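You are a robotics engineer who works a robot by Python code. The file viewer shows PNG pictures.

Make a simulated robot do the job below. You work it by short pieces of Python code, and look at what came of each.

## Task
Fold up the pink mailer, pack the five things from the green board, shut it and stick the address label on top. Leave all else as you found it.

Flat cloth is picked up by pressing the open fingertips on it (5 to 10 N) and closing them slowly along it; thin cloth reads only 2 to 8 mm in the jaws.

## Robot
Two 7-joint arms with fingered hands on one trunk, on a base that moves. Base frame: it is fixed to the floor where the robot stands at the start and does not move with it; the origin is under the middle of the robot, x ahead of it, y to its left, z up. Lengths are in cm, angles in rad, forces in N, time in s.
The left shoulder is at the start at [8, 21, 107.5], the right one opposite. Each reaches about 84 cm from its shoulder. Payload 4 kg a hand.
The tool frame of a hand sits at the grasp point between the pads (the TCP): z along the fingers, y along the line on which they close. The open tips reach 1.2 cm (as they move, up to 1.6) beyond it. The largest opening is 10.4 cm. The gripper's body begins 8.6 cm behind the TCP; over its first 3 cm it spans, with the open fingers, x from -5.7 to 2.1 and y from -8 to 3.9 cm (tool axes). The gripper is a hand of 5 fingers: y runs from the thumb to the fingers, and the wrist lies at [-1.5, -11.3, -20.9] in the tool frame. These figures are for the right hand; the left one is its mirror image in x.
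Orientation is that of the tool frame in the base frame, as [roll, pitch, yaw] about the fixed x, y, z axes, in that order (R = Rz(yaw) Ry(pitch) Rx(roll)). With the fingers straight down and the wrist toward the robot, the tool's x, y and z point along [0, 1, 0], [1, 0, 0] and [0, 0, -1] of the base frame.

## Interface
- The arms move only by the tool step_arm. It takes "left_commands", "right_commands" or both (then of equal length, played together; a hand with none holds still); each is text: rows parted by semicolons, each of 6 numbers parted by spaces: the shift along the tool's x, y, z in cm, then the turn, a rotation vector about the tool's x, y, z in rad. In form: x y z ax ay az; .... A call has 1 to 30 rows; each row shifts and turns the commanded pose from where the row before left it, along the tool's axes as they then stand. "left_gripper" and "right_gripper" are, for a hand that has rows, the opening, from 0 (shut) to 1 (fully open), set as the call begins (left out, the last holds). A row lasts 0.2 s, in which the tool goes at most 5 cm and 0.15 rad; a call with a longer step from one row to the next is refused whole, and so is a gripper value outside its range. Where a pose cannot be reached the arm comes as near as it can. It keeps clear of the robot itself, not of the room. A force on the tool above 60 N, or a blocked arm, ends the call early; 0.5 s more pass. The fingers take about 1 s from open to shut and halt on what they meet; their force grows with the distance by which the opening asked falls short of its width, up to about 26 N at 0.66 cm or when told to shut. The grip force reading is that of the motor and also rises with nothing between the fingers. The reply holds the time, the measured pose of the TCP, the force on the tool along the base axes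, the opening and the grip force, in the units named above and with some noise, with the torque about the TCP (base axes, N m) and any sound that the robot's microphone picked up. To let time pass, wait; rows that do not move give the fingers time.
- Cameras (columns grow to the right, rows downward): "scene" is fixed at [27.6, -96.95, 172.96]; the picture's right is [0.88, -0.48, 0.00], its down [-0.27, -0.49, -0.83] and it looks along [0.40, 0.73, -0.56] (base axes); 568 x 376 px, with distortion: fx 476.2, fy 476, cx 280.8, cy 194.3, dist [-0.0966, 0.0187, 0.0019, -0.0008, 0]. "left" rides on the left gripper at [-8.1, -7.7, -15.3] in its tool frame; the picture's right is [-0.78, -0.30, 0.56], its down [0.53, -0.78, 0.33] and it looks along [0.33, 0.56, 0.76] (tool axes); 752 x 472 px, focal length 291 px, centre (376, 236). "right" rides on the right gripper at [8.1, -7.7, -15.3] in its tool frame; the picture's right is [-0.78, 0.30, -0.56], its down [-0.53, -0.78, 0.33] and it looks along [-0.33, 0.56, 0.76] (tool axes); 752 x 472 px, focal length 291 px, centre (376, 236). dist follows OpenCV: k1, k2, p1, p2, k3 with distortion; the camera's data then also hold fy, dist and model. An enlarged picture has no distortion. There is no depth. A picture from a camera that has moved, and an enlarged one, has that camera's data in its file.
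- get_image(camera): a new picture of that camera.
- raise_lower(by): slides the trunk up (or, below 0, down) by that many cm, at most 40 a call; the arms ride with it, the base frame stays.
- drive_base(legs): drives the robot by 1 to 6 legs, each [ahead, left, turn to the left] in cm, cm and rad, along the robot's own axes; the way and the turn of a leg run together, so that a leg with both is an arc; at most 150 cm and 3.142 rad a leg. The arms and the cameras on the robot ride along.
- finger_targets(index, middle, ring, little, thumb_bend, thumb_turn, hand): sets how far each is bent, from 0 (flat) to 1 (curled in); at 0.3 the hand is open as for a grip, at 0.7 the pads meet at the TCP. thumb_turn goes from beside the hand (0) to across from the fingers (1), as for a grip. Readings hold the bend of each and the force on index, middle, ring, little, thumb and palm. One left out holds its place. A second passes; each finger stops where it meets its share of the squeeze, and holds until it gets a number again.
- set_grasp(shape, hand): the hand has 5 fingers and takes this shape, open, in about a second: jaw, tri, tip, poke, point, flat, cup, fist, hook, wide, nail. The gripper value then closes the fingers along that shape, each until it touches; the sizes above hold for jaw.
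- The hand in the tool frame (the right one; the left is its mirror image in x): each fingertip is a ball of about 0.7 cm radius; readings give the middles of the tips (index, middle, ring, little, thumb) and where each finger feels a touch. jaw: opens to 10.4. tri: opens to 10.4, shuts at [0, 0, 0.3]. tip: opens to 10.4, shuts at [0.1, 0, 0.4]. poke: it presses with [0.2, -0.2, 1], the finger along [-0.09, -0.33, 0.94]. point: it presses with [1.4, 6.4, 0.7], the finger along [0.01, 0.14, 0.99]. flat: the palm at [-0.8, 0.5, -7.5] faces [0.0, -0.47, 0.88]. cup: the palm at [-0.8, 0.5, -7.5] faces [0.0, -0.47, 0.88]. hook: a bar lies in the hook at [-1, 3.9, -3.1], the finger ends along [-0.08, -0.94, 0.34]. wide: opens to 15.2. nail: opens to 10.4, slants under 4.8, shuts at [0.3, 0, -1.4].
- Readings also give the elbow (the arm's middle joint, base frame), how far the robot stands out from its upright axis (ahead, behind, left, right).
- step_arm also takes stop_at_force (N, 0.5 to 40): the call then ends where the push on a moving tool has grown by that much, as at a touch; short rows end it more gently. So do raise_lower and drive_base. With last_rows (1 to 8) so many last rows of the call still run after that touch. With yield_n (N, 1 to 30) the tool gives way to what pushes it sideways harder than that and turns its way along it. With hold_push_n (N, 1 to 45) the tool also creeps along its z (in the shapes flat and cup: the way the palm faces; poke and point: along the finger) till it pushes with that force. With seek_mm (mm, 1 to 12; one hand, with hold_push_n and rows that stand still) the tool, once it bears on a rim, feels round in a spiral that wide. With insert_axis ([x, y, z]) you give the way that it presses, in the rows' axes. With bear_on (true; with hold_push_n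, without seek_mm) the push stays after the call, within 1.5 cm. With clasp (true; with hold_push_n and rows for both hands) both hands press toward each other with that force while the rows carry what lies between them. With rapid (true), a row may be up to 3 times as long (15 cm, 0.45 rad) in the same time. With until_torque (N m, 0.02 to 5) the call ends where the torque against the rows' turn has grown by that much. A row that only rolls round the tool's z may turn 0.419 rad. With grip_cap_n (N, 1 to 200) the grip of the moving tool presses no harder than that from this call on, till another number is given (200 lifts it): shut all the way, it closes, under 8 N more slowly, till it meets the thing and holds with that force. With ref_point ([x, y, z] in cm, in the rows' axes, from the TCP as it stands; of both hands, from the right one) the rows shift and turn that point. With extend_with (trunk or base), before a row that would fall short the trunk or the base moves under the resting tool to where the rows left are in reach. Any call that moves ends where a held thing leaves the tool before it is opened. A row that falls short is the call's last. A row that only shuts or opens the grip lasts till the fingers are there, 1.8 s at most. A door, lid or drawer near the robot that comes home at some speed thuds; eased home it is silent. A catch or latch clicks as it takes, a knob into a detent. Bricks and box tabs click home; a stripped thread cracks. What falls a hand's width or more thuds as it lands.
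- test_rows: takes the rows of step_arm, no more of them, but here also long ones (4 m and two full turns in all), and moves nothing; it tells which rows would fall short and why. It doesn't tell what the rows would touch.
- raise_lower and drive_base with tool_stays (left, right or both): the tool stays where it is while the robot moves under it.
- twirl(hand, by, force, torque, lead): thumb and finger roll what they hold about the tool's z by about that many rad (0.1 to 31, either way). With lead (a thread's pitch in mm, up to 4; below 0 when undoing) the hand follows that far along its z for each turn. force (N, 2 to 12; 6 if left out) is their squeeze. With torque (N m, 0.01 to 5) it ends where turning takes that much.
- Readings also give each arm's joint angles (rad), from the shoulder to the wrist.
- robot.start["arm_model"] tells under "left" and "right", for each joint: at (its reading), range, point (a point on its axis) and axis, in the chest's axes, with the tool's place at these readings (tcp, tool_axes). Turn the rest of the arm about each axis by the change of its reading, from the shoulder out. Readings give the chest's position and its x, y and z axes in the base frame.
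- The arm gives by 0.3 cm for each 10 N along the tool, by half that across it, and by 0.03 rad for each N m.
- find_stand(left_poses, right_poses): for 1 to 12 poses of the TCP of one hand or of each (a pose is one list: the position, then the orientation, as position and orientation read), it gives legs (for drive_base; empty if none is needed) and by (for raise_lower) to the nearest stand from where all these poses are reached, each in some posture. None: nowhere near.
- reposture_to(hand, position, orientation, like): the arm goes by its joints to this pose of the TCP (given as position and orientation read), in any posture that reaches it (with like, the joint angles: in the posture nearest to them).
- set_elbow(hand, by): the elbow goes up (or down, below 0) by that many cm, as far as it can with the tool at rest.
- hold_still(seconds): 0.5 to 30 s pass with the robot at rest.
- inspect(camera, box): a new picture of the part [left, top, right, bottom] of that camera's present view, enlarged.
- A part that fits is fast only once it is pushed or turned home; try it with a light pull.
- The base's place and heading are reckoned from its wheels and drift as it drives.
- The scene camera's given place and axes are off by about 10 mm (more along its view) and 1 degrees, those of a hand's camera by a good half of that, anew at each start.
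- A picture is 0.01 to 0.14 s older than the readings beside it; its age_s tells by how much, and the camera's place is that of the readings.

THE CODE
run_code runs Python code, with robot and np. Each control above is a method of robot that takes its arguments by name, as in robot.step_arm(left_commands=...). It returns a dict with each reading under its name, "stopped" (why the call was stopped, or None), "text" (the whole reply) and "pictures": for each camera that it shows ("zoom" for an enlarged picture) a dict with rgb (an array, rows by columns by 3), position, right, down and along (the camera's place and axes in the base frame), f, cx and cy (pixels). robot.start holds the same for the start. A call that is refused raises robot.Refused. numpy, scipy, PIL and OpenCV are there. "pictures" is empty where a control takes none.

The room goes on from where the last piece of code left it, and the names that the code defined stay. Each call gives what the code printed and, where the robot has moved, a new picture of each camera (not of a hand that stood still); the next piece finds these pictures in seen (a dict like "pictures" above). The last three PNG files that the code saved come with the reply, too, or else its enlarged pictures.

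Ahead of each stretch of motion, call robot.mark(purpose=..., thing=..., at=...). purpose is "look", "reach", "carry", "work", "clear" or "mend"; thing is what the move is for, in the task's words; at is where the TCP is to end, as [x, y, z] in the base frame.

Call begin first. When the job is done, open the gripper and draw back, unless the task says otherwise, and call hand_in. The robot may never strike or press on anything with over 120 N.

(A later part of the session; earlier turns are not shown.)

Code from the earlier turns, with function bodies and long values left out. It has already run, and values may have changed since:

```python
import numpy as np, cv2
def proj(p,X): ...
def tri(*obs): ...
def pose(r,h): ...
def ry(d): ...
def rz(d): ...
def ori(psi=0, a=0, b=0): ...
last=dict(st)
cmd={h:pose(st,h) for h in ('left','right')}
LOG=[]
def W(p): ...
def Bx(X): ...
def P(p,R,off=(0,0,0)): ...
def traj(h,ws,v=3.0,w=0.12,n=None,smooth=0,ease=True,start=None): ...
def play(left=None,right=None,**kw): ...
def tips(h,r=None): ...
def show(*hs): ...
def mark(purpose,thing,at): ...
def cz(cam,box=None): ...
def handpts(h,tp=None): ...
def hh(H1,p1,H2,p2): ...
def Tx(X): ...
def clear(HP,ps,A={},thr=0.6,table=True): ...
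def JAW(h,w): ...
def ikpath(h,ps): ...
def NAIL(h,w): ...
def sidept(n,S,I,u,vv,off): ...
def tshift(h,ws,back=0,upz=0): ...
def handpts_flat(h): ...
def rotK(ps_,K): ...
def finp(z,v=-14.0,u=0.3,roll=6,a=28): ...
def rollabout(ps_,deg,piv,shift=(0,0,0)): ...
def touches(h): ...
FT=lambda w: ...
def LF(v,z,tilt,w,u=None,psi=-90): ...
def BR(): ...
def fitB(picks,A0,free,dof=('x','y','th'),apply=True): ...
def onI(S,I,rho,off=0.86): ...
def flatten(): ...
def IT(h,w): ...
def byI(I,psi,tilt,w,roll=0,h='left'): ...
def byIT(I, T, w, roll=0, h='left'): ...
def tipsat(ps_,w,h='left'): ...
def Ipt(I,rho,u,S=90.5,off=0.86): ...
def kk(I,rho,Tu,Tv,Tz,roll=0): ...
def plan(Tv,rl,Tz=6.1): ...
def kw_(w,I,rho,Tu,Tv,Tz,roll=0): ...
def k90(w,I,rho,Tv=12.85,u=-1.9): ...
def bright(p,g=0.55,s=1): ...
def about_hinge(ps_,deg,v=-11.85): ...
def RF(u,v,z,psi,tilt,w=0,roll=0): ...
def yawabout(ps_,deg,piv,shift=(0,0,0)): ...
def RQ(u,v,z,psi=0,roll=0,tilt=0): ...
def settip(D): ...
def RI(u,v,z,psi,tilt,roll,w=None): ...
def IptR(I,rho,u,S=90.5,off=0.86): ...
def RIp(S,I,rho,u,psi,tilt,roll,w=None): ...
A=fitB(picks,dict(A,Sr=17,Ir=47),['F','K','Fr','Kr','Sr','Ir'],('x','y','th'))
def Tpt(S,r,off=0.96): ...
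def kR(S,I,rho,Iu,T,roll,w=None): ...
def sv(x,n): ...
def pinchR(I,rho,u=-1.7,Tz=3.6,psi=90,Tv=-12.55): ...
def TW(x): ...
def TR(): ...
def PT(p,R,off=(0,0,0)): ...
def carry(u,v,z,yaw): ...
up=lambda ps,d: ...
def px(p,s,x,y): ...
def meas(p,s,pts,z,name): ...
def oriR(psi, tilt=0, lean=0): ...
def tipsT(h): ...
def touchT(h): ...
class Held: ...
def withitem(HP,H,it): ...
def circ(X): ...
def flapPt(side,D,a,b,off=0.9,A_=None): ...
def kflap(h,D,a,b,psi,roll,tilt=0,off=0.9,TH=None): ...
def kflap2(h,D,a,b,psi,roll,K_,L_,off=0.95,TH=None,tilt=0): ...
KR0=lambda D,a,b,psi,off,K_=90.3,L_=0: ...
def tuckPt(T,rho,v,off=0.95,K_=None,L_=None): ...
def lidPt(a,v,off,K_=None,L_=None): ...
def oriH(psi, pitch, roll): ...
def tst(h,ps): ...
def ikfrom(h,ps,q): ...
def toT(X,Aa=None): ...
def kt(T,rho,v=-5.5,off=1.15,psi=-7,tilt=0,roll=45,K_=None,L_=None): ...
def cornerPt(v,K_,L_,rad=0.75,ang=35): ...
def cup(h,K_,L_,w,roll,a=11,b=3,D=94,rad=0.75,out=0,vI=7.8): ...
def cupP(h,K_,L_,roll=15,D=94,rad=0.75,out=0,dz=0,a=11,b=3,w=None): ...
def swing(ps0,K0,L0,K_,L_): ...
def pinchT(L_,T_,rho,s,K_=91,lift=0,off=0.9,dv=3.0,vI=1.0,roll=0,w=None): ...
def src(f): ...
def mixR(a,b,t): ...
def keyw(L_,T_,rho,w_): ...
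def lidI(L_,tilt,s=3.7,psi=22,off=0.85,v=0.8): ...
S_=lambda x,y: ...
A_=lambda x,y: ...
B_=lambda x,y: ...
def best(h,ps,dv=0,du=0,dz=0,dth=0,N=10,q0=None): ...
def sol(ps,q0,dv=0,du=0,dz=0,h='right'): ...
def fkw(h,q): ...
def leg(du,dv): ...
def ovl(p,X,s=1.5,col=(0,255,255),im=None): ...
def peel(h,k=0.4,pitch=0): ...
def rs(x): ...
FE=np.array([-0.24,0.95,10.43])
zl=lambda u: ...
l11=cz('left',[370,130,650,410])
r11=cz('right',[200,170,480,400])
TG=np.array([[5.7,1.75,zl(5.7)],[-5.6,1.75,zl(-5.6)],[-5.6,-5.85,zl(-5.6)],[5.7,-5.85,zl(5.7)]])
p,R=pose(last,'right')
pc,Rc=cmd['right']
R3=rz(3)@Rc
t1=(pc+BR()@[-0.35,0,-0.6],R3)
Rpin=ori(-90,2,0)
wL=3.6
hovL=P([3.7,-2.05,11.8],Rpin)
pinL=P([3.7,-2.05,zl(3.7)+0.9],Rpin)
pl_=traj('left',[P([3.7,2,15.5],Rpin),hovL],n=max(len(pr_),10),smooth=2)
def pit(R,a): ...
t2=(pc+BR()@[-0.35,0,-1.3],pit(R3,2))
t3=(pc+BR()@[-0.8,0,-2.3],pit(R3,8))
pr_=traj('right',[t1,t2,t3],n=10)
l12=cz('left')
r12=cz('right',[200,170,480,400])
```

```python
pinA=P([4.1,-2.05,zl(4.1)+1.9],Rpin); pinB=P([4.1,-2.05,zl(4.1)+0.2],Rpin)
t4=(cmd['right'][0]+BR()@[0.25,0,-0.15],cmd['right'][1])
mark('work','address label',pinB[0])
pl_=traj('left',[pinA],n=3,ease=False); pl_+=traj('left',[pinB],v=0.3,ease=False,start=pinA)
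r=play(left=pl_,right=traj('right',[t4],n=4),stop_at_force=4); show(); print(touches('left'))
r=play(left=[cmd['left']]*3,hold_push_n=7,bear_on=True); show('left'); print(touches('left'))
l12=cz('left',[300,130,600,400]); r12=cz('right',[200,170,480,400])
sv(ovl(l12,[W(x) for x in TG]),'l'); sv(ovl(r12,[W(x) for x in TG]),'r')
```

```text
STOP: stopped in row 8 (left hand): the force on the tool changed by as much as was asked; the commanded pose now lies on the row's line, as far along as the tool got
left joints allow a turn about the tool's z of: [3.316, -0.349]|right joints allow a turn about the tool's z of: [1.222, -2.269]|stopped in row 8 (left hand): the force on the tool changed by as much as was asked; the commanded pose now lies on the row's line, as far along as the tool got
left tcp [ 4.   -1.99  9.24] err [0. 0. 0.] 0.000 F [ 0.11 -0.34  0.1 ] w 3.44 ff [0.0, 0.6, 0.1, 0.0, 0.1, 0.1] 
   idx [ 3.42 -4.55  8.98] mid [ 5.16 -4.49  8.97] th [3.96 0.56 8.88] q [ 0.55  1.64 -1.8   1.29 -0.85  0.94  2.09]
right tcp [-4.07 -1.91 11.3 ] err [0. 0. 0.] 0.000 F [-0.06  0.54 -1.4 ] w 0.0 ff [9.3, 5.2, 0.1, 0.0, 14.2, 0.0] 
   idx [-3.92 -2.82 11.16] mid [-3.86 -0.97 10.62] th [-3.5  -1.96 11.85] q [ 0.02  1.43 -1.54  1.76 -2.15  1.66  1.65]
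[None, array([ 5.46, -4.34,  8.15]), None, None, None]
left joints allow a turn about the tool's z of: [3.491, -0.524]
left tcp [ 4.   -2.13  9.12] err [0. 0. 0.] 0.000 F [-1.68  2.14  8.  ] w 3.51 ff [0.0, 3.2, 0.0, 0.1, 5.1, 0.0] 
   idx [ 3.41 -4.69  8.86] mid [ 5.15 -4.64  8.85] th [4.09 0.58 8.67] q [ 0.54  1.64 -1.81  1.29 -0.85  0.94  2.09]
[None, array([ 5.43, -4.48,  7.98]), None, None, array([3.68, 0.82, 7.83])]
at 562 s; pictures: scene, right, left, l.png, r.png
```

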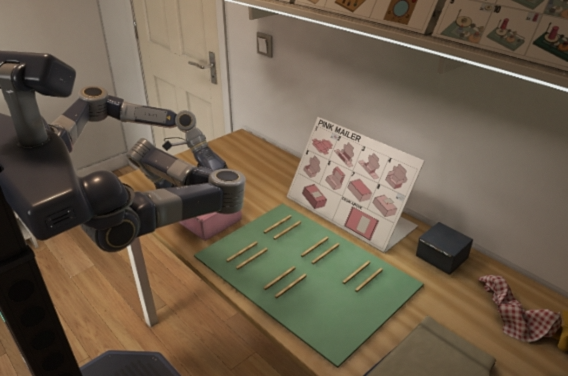

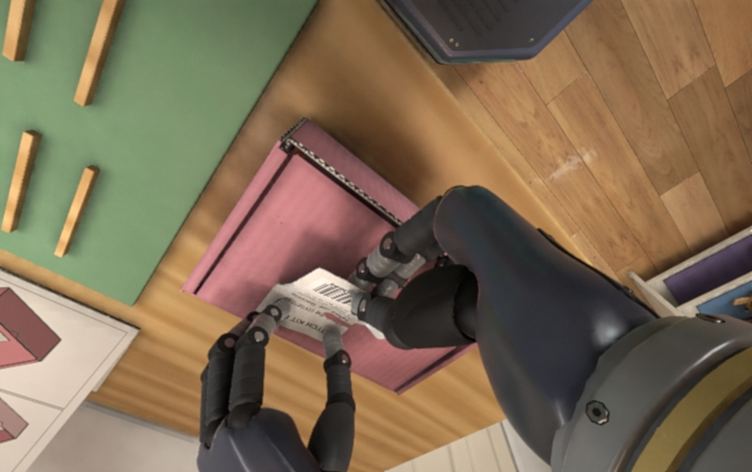

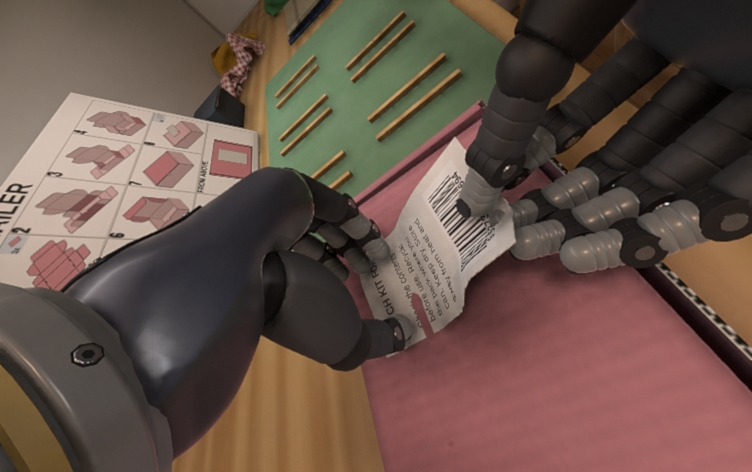

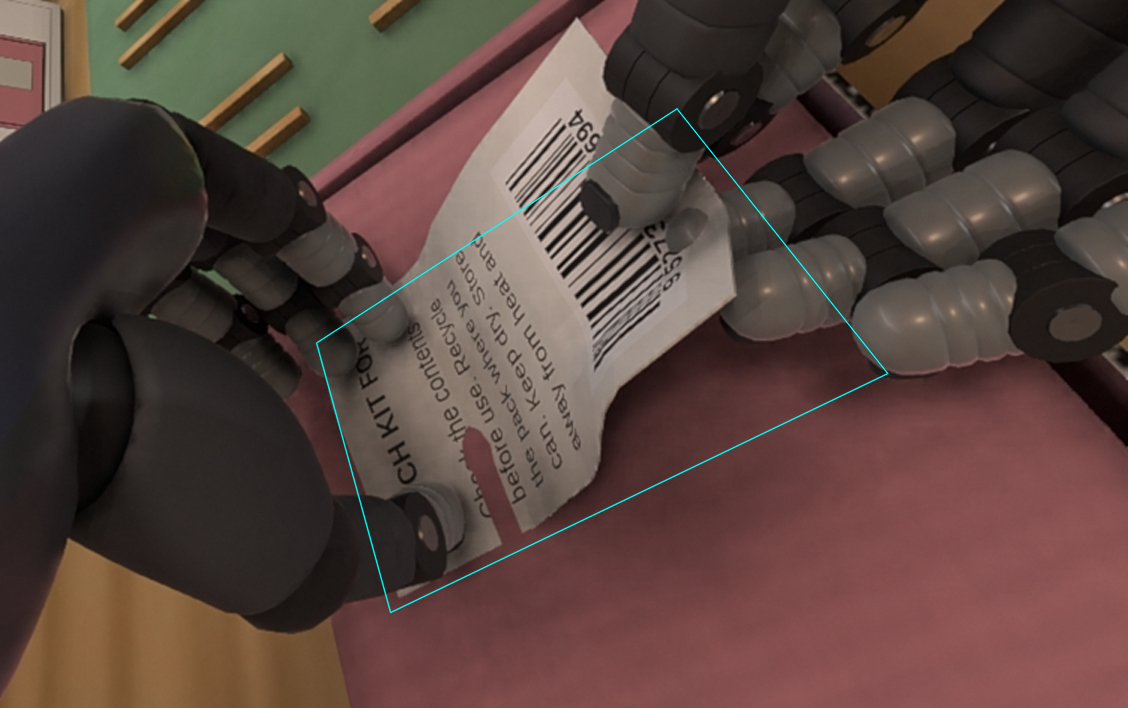

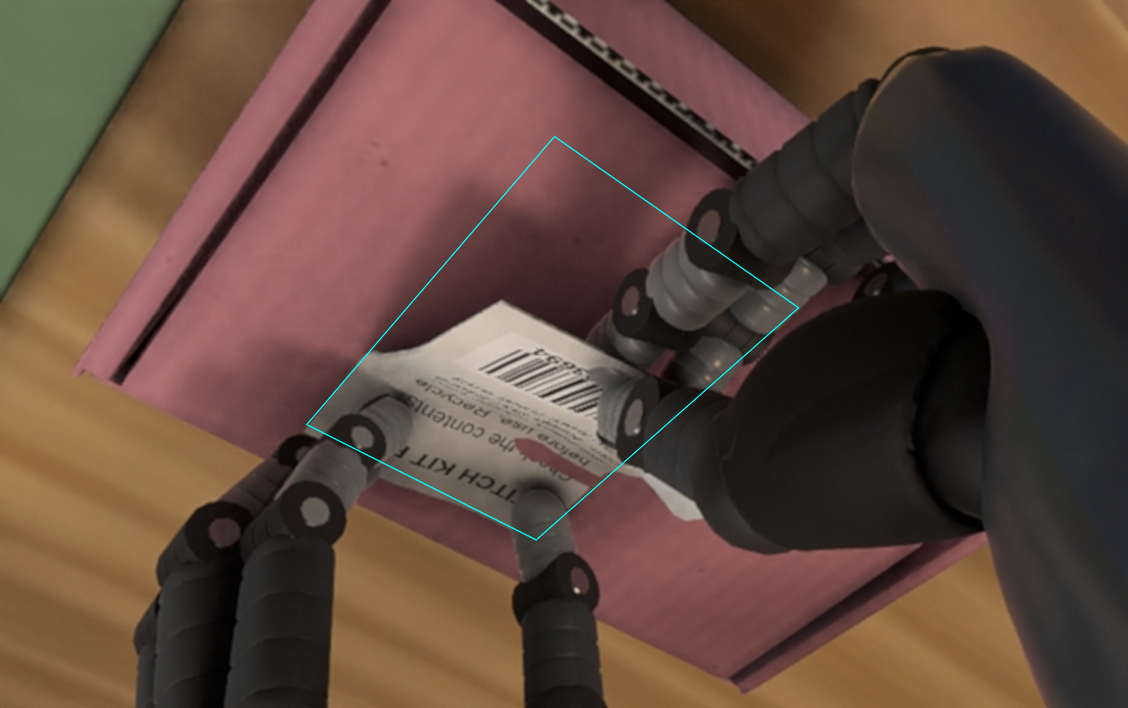

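```python
cmd['right']=pose(last,'right'); pc,Rc=cmd['right']
a1=(pc+BR()@[0,0,0.25],Rc); a2=(pc+BR()@[-3.5,0,0.5],Rc); a3=(pc+BR()@[-6,-5,3.5],Rc)
pa=[a1,a1]+traj('right',[a2],v=0.9,start=a1,ease=False)+traj('right',[a3],v=2,start=a2); print(tst('right',pa))
mark('clear','address label',a3[0])
r=play(right=pa,right_gripper=1.8/15.2,grip_cap_n=200); show()
l12=cz('left',[300,130,600,400]); r12=cz('right')
sv(ovl(l12,[W(x) for x in TG]),'l'); sv(ovl(r12,[W(x) for x in TG]),'r')
```

```text
every row is in reach
right joints allow a turn about the tool's z of: [1.396, -1.571]
left tcp [ 3.93 -2.41  9.03] err [-0.07 -0.28 -0.09] 0.008 F [-0.36 -1.25  8.2 ] w 3.52 ff [0.0, 0.0, 0.0, 0.0, 8.1, 0.0] 
   idx [ 3.35 -4.98  8.75] mid [ 5.09 -4.91  8.74] th [3.92 0.18 8.61] q [ 0.53  1.63 -1.81  1.29 -0.85  0.93  2.09]
right tcp [-9.91 -7.01 14.79] err [ 0.18 -0.09 -0.02] 0.000 F [-0.11 -0.38  0.2 ] w 1.79 ff [0.6, 0.1, 0.0, 0.0, 0.0, 0.0] 
   idx [-10.38  -7.7   13.18] mid [-10.29  -5.96  13.19] th [-8.9  -7.   16.19] q [ 0.14  1.58 -1.54  2.06 -1.98  1.71  1.84]
at 565 s; pictures: scene, right, l.png, r.png
```

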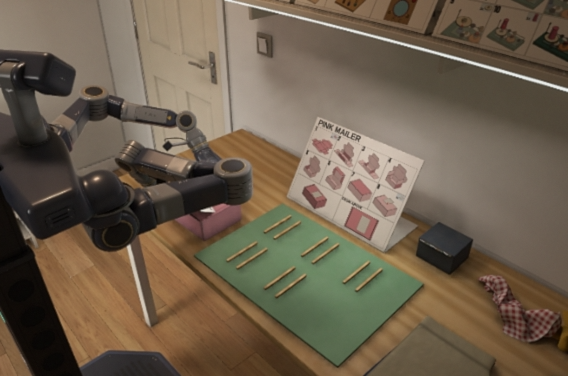

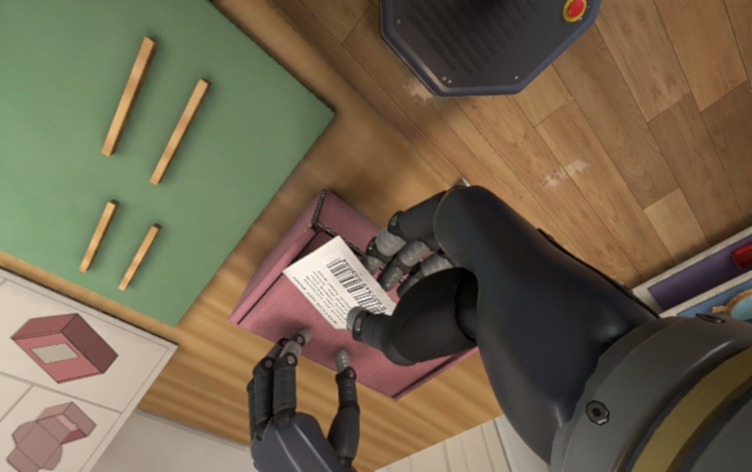

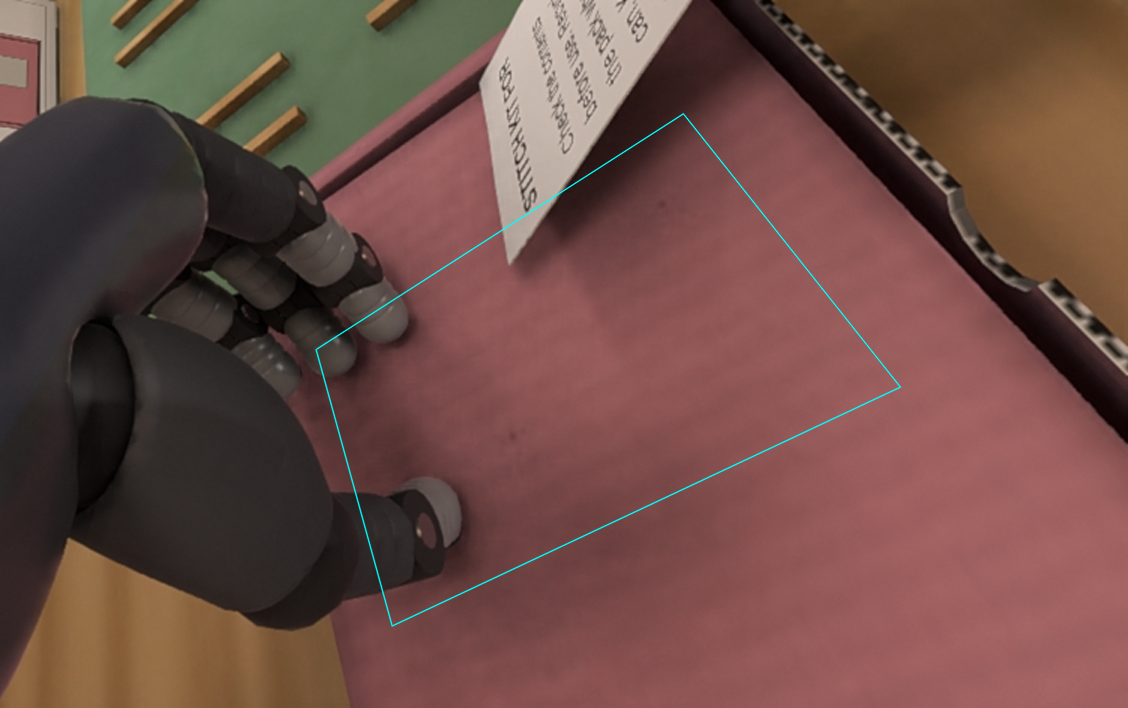

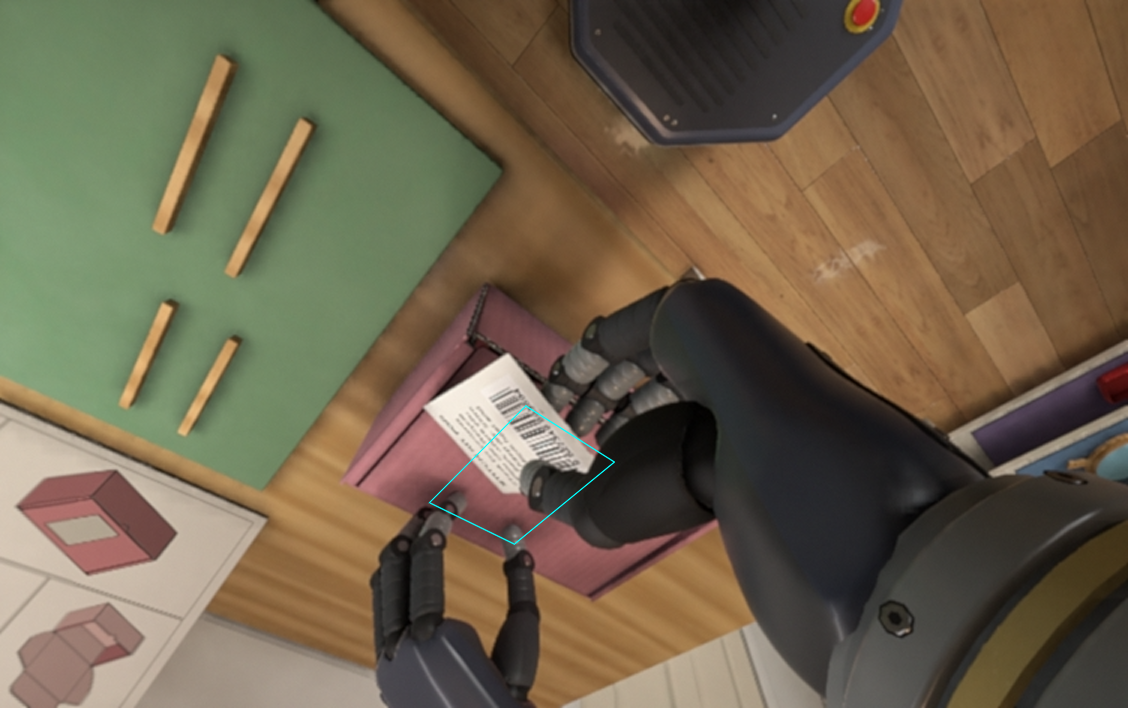

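```python
l13=cz('left'); p,R=pose(last,'right'); uv=proj(l13,[p+BR()@[3,0,-2]])[0]; print(uv)
l14=cz('left',[int(uv[0]-110),max(0,int(uv[1]-85)),int(uv[0]+110),int(uv[1]+95)]); r14=cz('right',[270,210,440,350])
sv(cv2.resize(l14['rgb'],None,fx=1.5,fy=1.5,interpolation=cv2.INTER_CUBIC),'l'); sv(cv2.resize(r14['rgb'],None,fx=1.5,fy=1.5,interpolation=cv2.INTER_CUBIC),'r')
s14=cz('scene',[165,180,245,240]); sv(cv2.resize(s14['rgb'],None,fx=1.6,fy=1.6,interpolation=cv2.INTER_CUBIC),'s')
print(touches('right'),tips('right'),LOG[-1]['text'])
```

```text
[479.34  87.48]
[array([-10.07,  -7.97,  13.78]), None, None, None, None] [[-10.38  -7.7   13.18]
 [-10.29  -5.96  13.19]
 [-10.58  -4.33  13.33]
 [-11.93  -2.86  13.84]
 [ -8.9   -7.    16.19]] time: 565.2
left_position: [70.85, 26.92, 87.09]
left_orientation: [3.109, 0.0, 0.279]
left_ft_force: [0.0, -1.3, 8.2]
left_still pressing with: 7
left_wrist_torque: [0.16, 0.12, 0.0]
left_width: 3.52
left_gripper_force: 0.2
left_shape: jaw
left_bend: [0.56, 0.56, 0.56, 0.56, 0.56, 1.0]
left_finger forces: [0.0, 0.0, 0.0, 0.0, 8.1, 0.0]
left_fingertips: [[-0.59, 2.55, 0.36], [1.15, 2.49, 0.37], [2.76, 2.51, 0.02], [4.36, 2.82, -1.17], [-0.01, -2.61, 0.34]]
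left_touch: [-, -, -, -, [-0.42, -2.85, 1.21]]
left_joint angles: [0.534, 1.634, -1.813, 1.286, -0.85, 0.934, 2.089]
left_elbow: [44.02, 54.59, 114.43]
right_position: [58.8, 18.7, 92.85]
right_orientation: [-2.057, 0.003, -1.285]
right_ft_force: [0.0, -0.4, 0.2]
right_wrist_torque: [0.04, 0.04, -0.02]
right_width: 1.79
right_gripper_force: 0.0
right_shape: wide
right_bend: [0.64, 0.63, 0.63, 0.64, 0.64, 1.0]
right_finger forces: [0.6, 0.1, 0.0, 0.0, 0.0, 0.0]
right_fingertips: [[0.69, 1.64, 0.33], [-1.05, 1.59, 0.42], [-2.68, 1.6, 0.11], [-4.16, 1.78, -1.31], [-0.01, -1.71, 0.24]]
right_touch: [[0.96, 0.97, 0.32], -, -, -, -]
right_joint angles: [0.141, 1.576, -1.545, 2.061, -1.979, 1.712, 1.836]
right_elbow: [63.87, -7.59, 112.34]
right joints allow a turn about the tool's z of: [1.396, -1.571]
trunk travel left (down, up): [-49.3, 34.7]
robot x, y, heading: [21.07, 10.07, 0.231]
stands out: [58.8, 27.0, 45.2, 33.1]
chest position: [21.13, 10.22, 112.08]
chest axes: [[0.9726, 0.2325, -0.0021], [-0.2325, 0.9726, -0.0002], [0.002, 0.0006, 1.0]]
at 565 s; pictures: l.png, r.png, s.png
```

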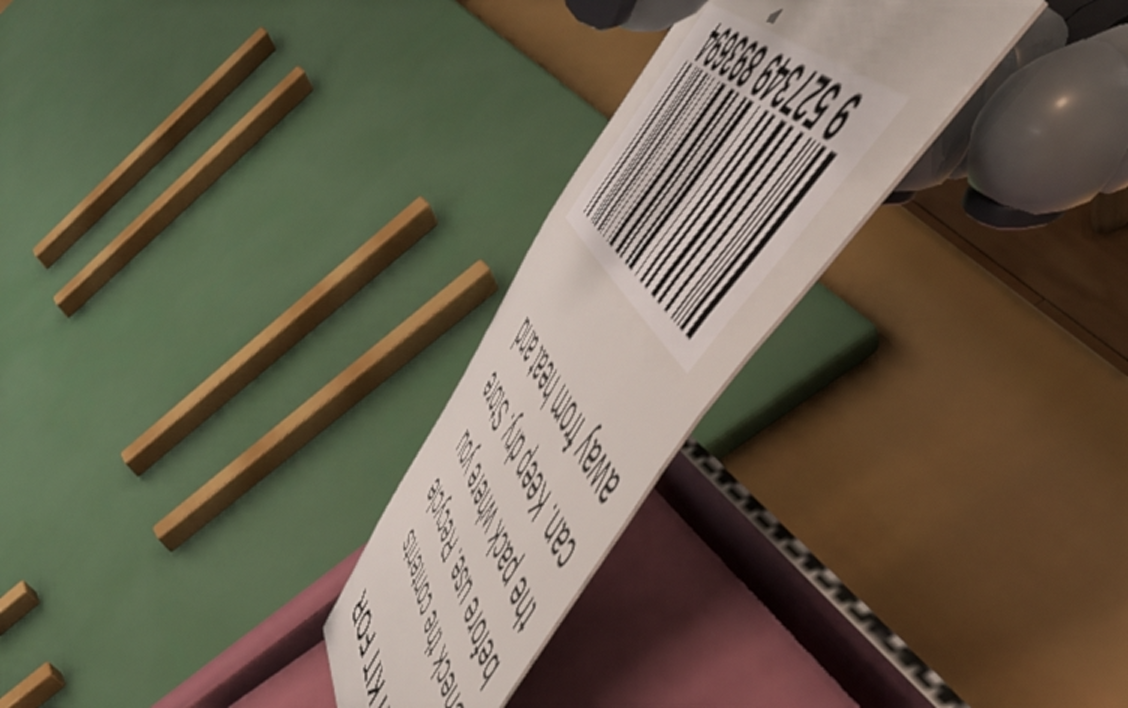

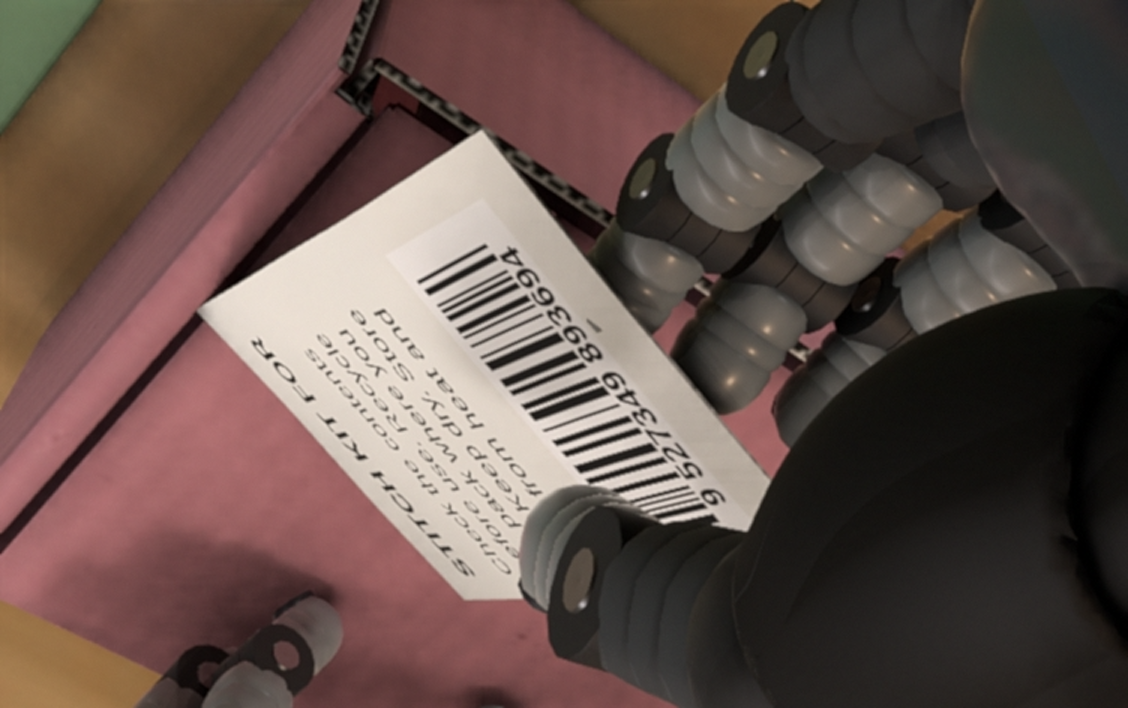

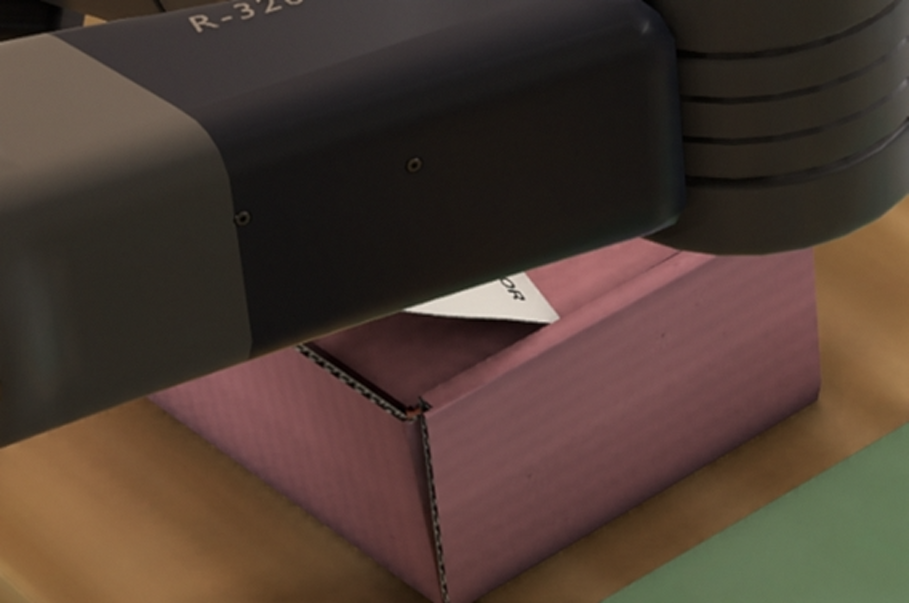

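```python
p,R=pose(last,'right')
l15=cz('left',[400,0,580,130]); sv(cv2.resize(l15['rgb'],None,fx=1.5,fy=1.5,interpolation=cv2.INTER_CUBIC),'l')
for k,o in {'BR':[(r14,1.5,198,311),(l12,1.5,480,84)],'BL':[(r14,1.5,466,600),(l12,1.5,510,264)],'spot':[(r14,1.5,594,326),(l14,1.5,775,15)]}.items():
    X,e=tri(*[px(*a) for a in o]); print(k,Bx(X),'tool',R.T@(X-p),e)
l16=cz('left',[470,30,540,90]); sv(cv2.resize(l16['rgb'],None,fx=1.5,fy=1.5,interpolation=cv2.INTER_CUBIC),'m')
r16=cz('right',[345,240,405,295]); sv(cv2.resize(r16['rgb'],None,fx=1.5,fy=1.5,interpolation=cv2.INTER_CUBIC),'r')
```

```text
BR [ -1.81 -10.58   7.85] tool [ 3.65  2.35 10.38] [0.12, 0.12]
BL [-0.72 -3.51  9.87] tool [-3.42  0.05 10.46] [0.12, 0.12]
spot [-10.24  -7.84  13.96] tool [0.83 0.89 0.09] [0.12, 0.12]
at 565 s; pictures: l.png, m.png, r.png
```

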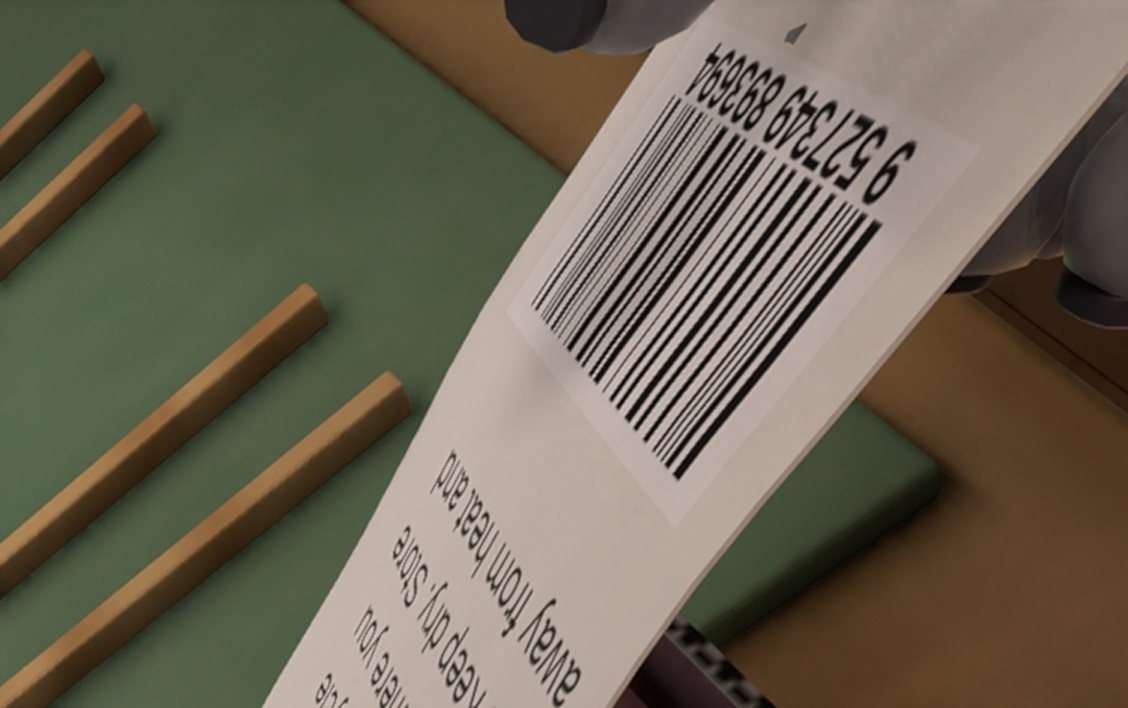

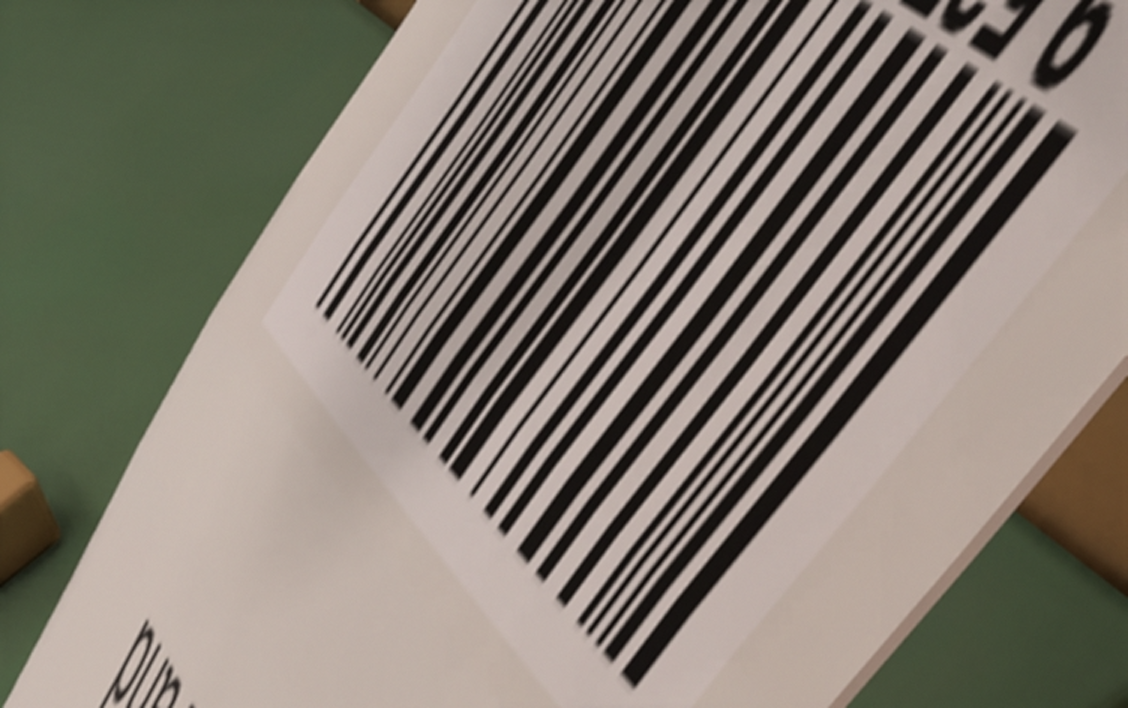

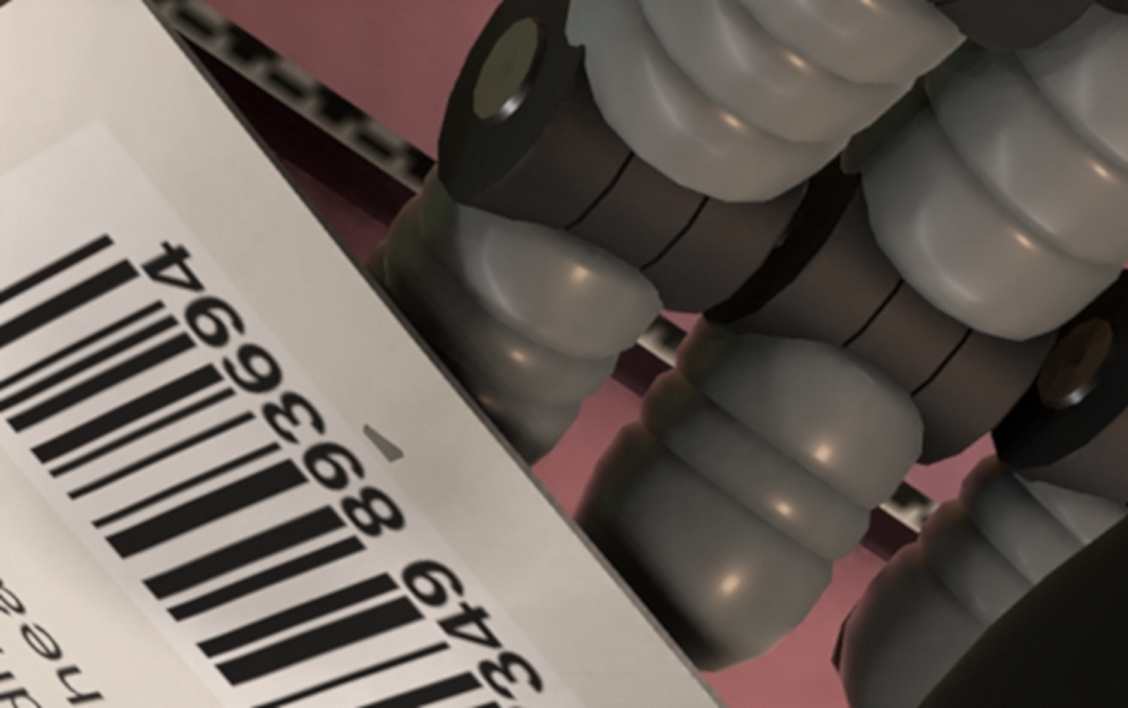

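```python
Q={}
for k,o in {'9':[(r14,1.5,714,497),(l14,1.5,848,112)],'4':[(r14,1.5,505,257),(l14,1.5,716,42)],'boxFR':[(r14,1.5,386,255),(l14,1.5,565,215)],'aw':[(r14,1.5,381,313),(l14,1.5,524,322)]}.items():
    X,e=tri(*[px(*a) for a in o]); Q[k]=R.T@(X-p); print(k,Bx(X),'tool',Q[k],e)
d=Q['4']-Q['9']; print(np.degrees(np.arctan2(d[1],d[0])))
cmd['right']=pose(last,'right'); HR=handpts('right')
BP=np.array([0.1,0.7,0.1])
def labP(u,z,pitch,roll,psi=0.5,v=-2.05): return P([u,v,z],oriH(psi,pitch,180)@rz(roll),BP)
for pitch in (35,42,48):
  for roll in (-15,):
    for z in (9.6,10.0):
        q=labP(-4.3,z,pitch,roll); cl=clear(HR,q,A,0.6); print(pitch,roll,z,(BR().T@q[1]@[7.07,2.3,0]),min(cl.items(),key=lambda x:x[1]) if cl else None,sol(q,last['right_joint angles'])[0] if False else '')
C=np.array(last['chest axes']).T; c=np.array(last['chest position'])
ikpath('right',[labP(-3.4,14.5,28,-15),labP(-4.3,10,42,-15)])
```

```text
9 [-9.38 -5.04 14.59] tool [-1.97 -0.07  0.58] [0.12, 0.12]
4 [-10.07  -9.13  13.34] tool [2.12 1.36 0.52] [0.19, 0.19]
boxFR [ -8.11 -10.    12.09] tool [3.01 1.55 2.83] [0.11, 0.11]
aw [-6.89 -9.3  11.65] tool [2.32 1.37 4.12] [0.14, 0.14]
19.232163494338014
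35 -15 9.6 [-0.16 -7.43 -0.32] ('L-ring', -0.4) 
35 -15 10.0 [-0.16 -7.43 -0.32] ('L-ringtip', 0.0) 
42 -15 9.6 [-0.2  -7.43 -0.29] ('L-ring', -0.0) 
42 -15 10.0 [-0.2  -7.43 -0.29] ('L-ringtip', 0.4) 
48 -15 9.6 [-0.23 -7.43 -0.26] ('L-midtip', 0.2) 
48 -15 10.0 [-0.23 -7.43 -0.26] ('L-ringtip', 0.6) 
right 0.4 0.5 [-0.09  1.68 -1.75  1.51 -1.66  1.55  1.34]
at 565 s; pictures: none, as the robot has not moved
```

```python
cmd['left']=pose(last,'left'); cmd['right']=pose(last,'right')
Rpin=ori(-90,-1,0)
upL=P([3.9,-2.05,14.0],Rpin)
hov=labP(-3.5,15.0,28,-17)
m_=labP(-8.5,15.6,27,-9,v=-6)
pr_=traj('right',[m_,hov],v=1.3,w=0.06,smooth=2); pl_=traj('left',[upL],v=1.6)
print(len(pr_),len(pl_),tst('right',pr_),hh(handpts('left'),upL,HR,hov))
mark('mend','address label',hov[0])
r=play(left=pl_,right=pr_); show()
l17=cz('left',[300,130,600,400]); r17=cz('right',[200,170,480,400])
sv(ovl(l17,[W(x) for x in TG]),'l'); sv(ovl(r17,[W(x) for x in TG]),'r')
```

```text
9 5 every row is in reach (4.6, np.str_('th'), np.str_('thtip'))
left joints allow a turn about the tool's z of: [1.396, -0.175]|right joints allow a turn about the tool's z of: [1.745, -1.92]
left tcp [ 3.88 -1.61 13.73] err [-0.02  0.44 -0.27] 0.007 F [-0.52  0.36 -0.2 ] w 3.27 ff [0.1, 0.0, 0.0, 0.0, 0.0, 0.0] 
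   idx [ 3.3  -4.16 13.34] mid [ 5.04 -4.09 13.32] th [ 3.88  0.99 13.33] q [ 0.54  1.75 -1.78  1.31 -0.82  1.01  2.16]
right tcp [-3.49 -1.55 15.74] err [-0.19  0.19  0.13] 0.004 F [ 0.38 -0.11  0.  ] w 1.59 ff [0.5, 0.0, 0.1, 0.1, 0.1, 0.0] 
   idx [-3.72 -2.56 14.36] mid [-3.98 -1.01 13.93] th [-2.51 -1.04 17.07] q [-0.1   1.7  -1.66  1.65 -1.88  1.71  1.48]
at 568 s; pictures: scene, right, left, l.png, r.png
```

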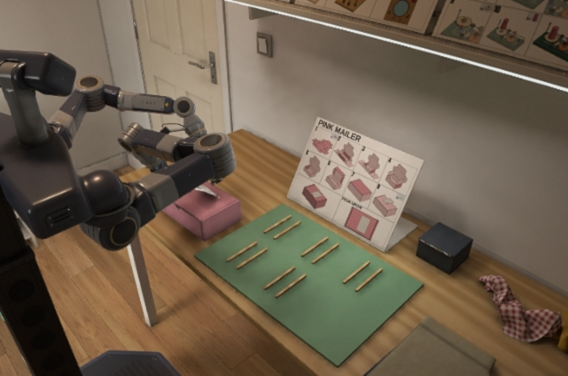

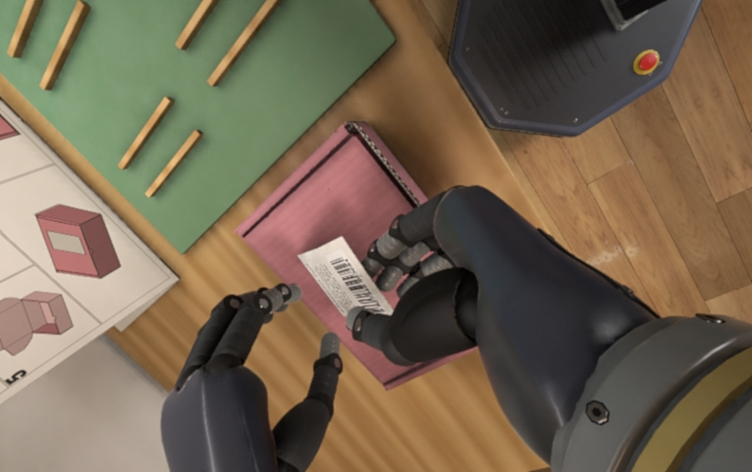

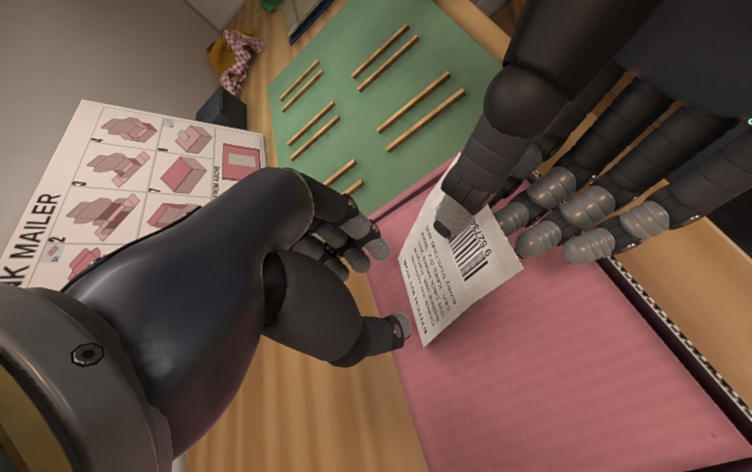

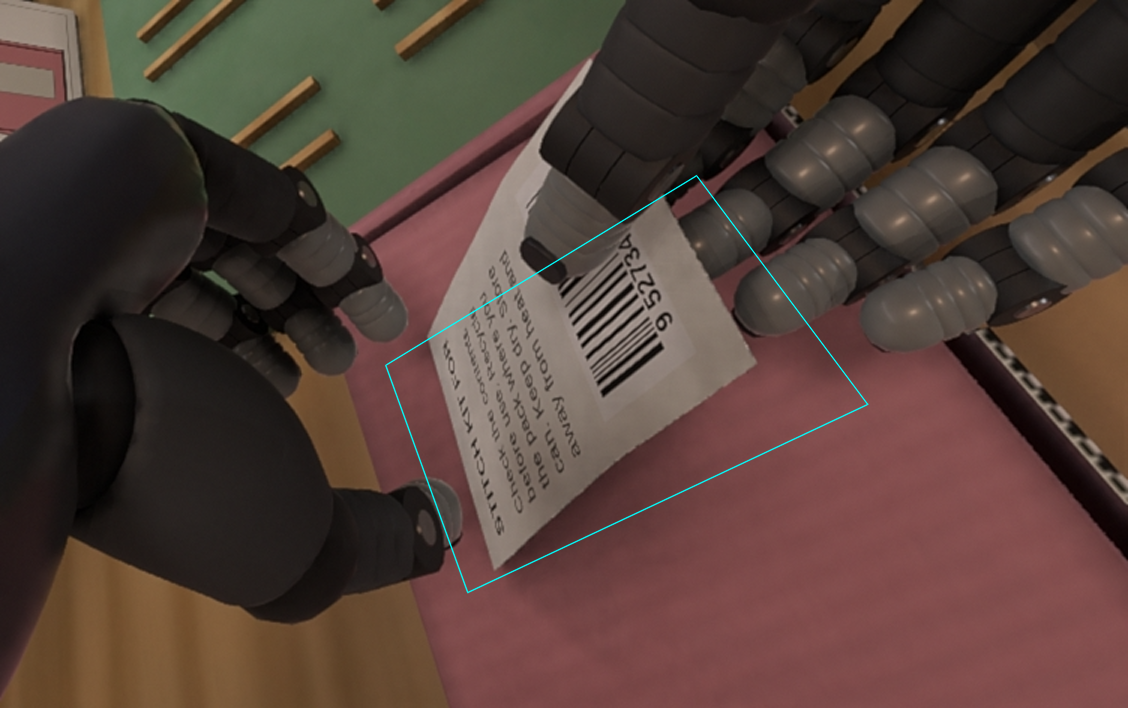

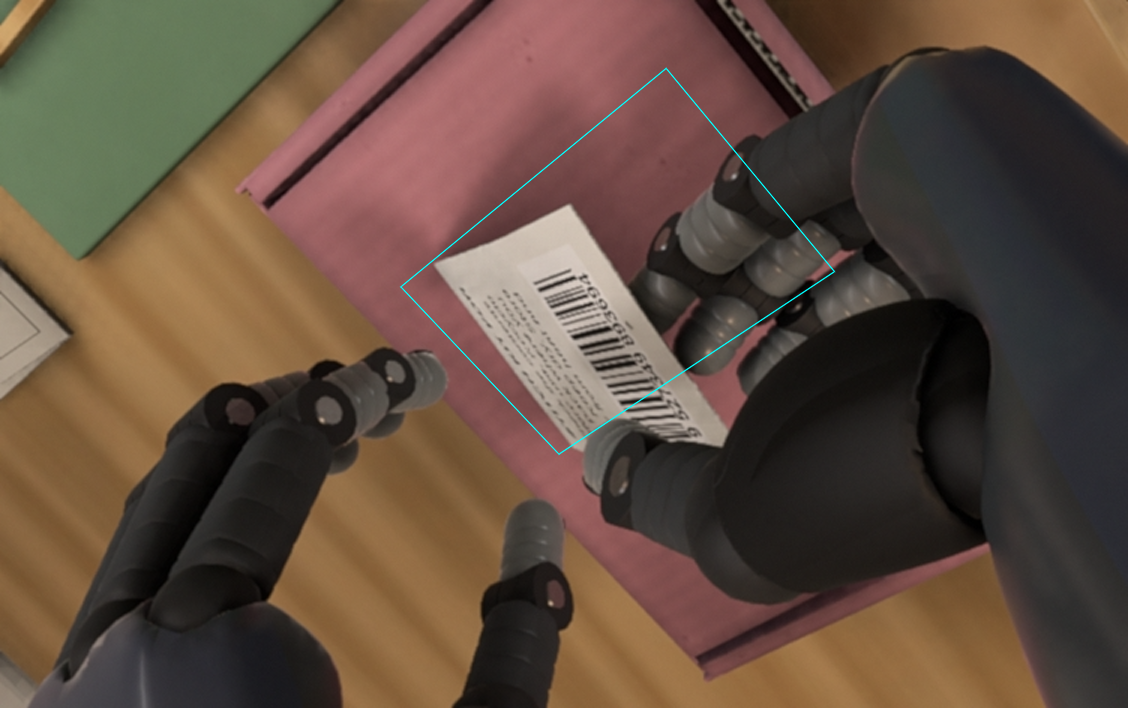

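```python
p,R=pose(last,'right')
for k,o in {'BR':[(r17,1.5,435,264),(l17,1.5,428,338)],'BL':[(r17,1.5,574,450),(l17,1.5,497,571)]}.items():
    X,e=tri(*[px(*a) for a in o]); print(k,Bx(X),'tool',R.T@(X-p),e)
print(Bx(p+R@BP), (Tx(cmd['left'][0])-Tx(pose(last,'left')[0])))
```

```text
BR [ 3.83 -5.7   8.23] tool [3.12 4.32 9.94] [0.07, 0.07]
BL [4.42 1.68 8.65] tool [-3.74  1.52 10.33] [0.13, 0.13]
[-3.69 -1.85 15.13] [ 0.04 -0.44  0.27]
at 568 s; pictures: none, as the robot has not moved
```

```python
dv=-0.2
ws=[labP(-2.3,14.4,27,-17,psi=1.5,v=-2.05+dv),labP(-3.2,12.7,28,-17,psi=1.5,v=-2.05+dv),labP(-3.8,11.3,34,-17,psi=1.5,v=-2.05+dv),labP(-4.05,9.95,43,-17,psi=1.5,v=-2.05+dv)]
for q in ws: print(clear(HR,q,A,0.5))
pr_=traj('right',ws,v=0.75,w=0.05,smooth=1)
hovL=P([4.2,-2.3,11.3],Rpin); pl_=[cmd['left']]*4+traj('left',[hovL],n=len(pr_)-4)
print(len(pr_),tst('right',pr_),[hh(handpts('left'),a,HR,b)[0] for a,b in zip(pl_,pr_)])
r=play(left=pl_,right=pr_,stop_at_force=5); show()
l17=cz('left',[300,130,600,400]); r17=cz('right',[200,170,480,400])
sv(ovl(l17,[W(x) for x in TG]),'l'); sv(ovl(r17,[W(x) for x in TG]),'r')
```

```text
{}
{}
{}
{'L-ringtip': 0.3, 'L-ring': 0.3, 'L-midtip': 0.4, 'L-mid': 0.3, 'T-ring': 0.4, 'T-ringtip': 0.4}
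11 every row is in reach [4.3, 4.0, 4.0, 4.3, 4.6, 4.6, 4.1, 3.5, 2.8, 2.2, 1.9]
left joints allow a turn about the tool's z of: [1.396, -0.349]|right joints allow a turn about the tool's z of: [1.92, -3.142]
left tcp [ 4.43 -2.05 11.12] err [ 0.23  0.25 -0.18] 0.007 F [0.05 0.19 0.1 ] w 3.27 ff [0.0, 0.0, 0.0, 0.0, 0.1, 0.0] 
   idx [ 3.85 -4.59 10.73] mid [ 5.59 -4.53 10.71] th [ 4.43  0.55 10.72] q [ 0.51  1.7  -1.81  1.27 -0.84  0.98  2.13]
right tcp [-3.86 -1.7  10.57] err [-0.16  0.24  0.08] 0.003 F [-0.26  0.18 -0.6 ] w 1.66 ff [0.7, 0.1, 0.0, 0.0, 0.0, 0.1] 
   idx [-4.43 -2.71  9.3 ] mid [-4.81 -1.18  8.95] th [-2.58 -1.16 11.6 ] q [-0.07  1.6  -1.65  1.51 -1.75  1.66  1.29]
at 571 s; pictures: scene, right, left, l.png, r.png
```

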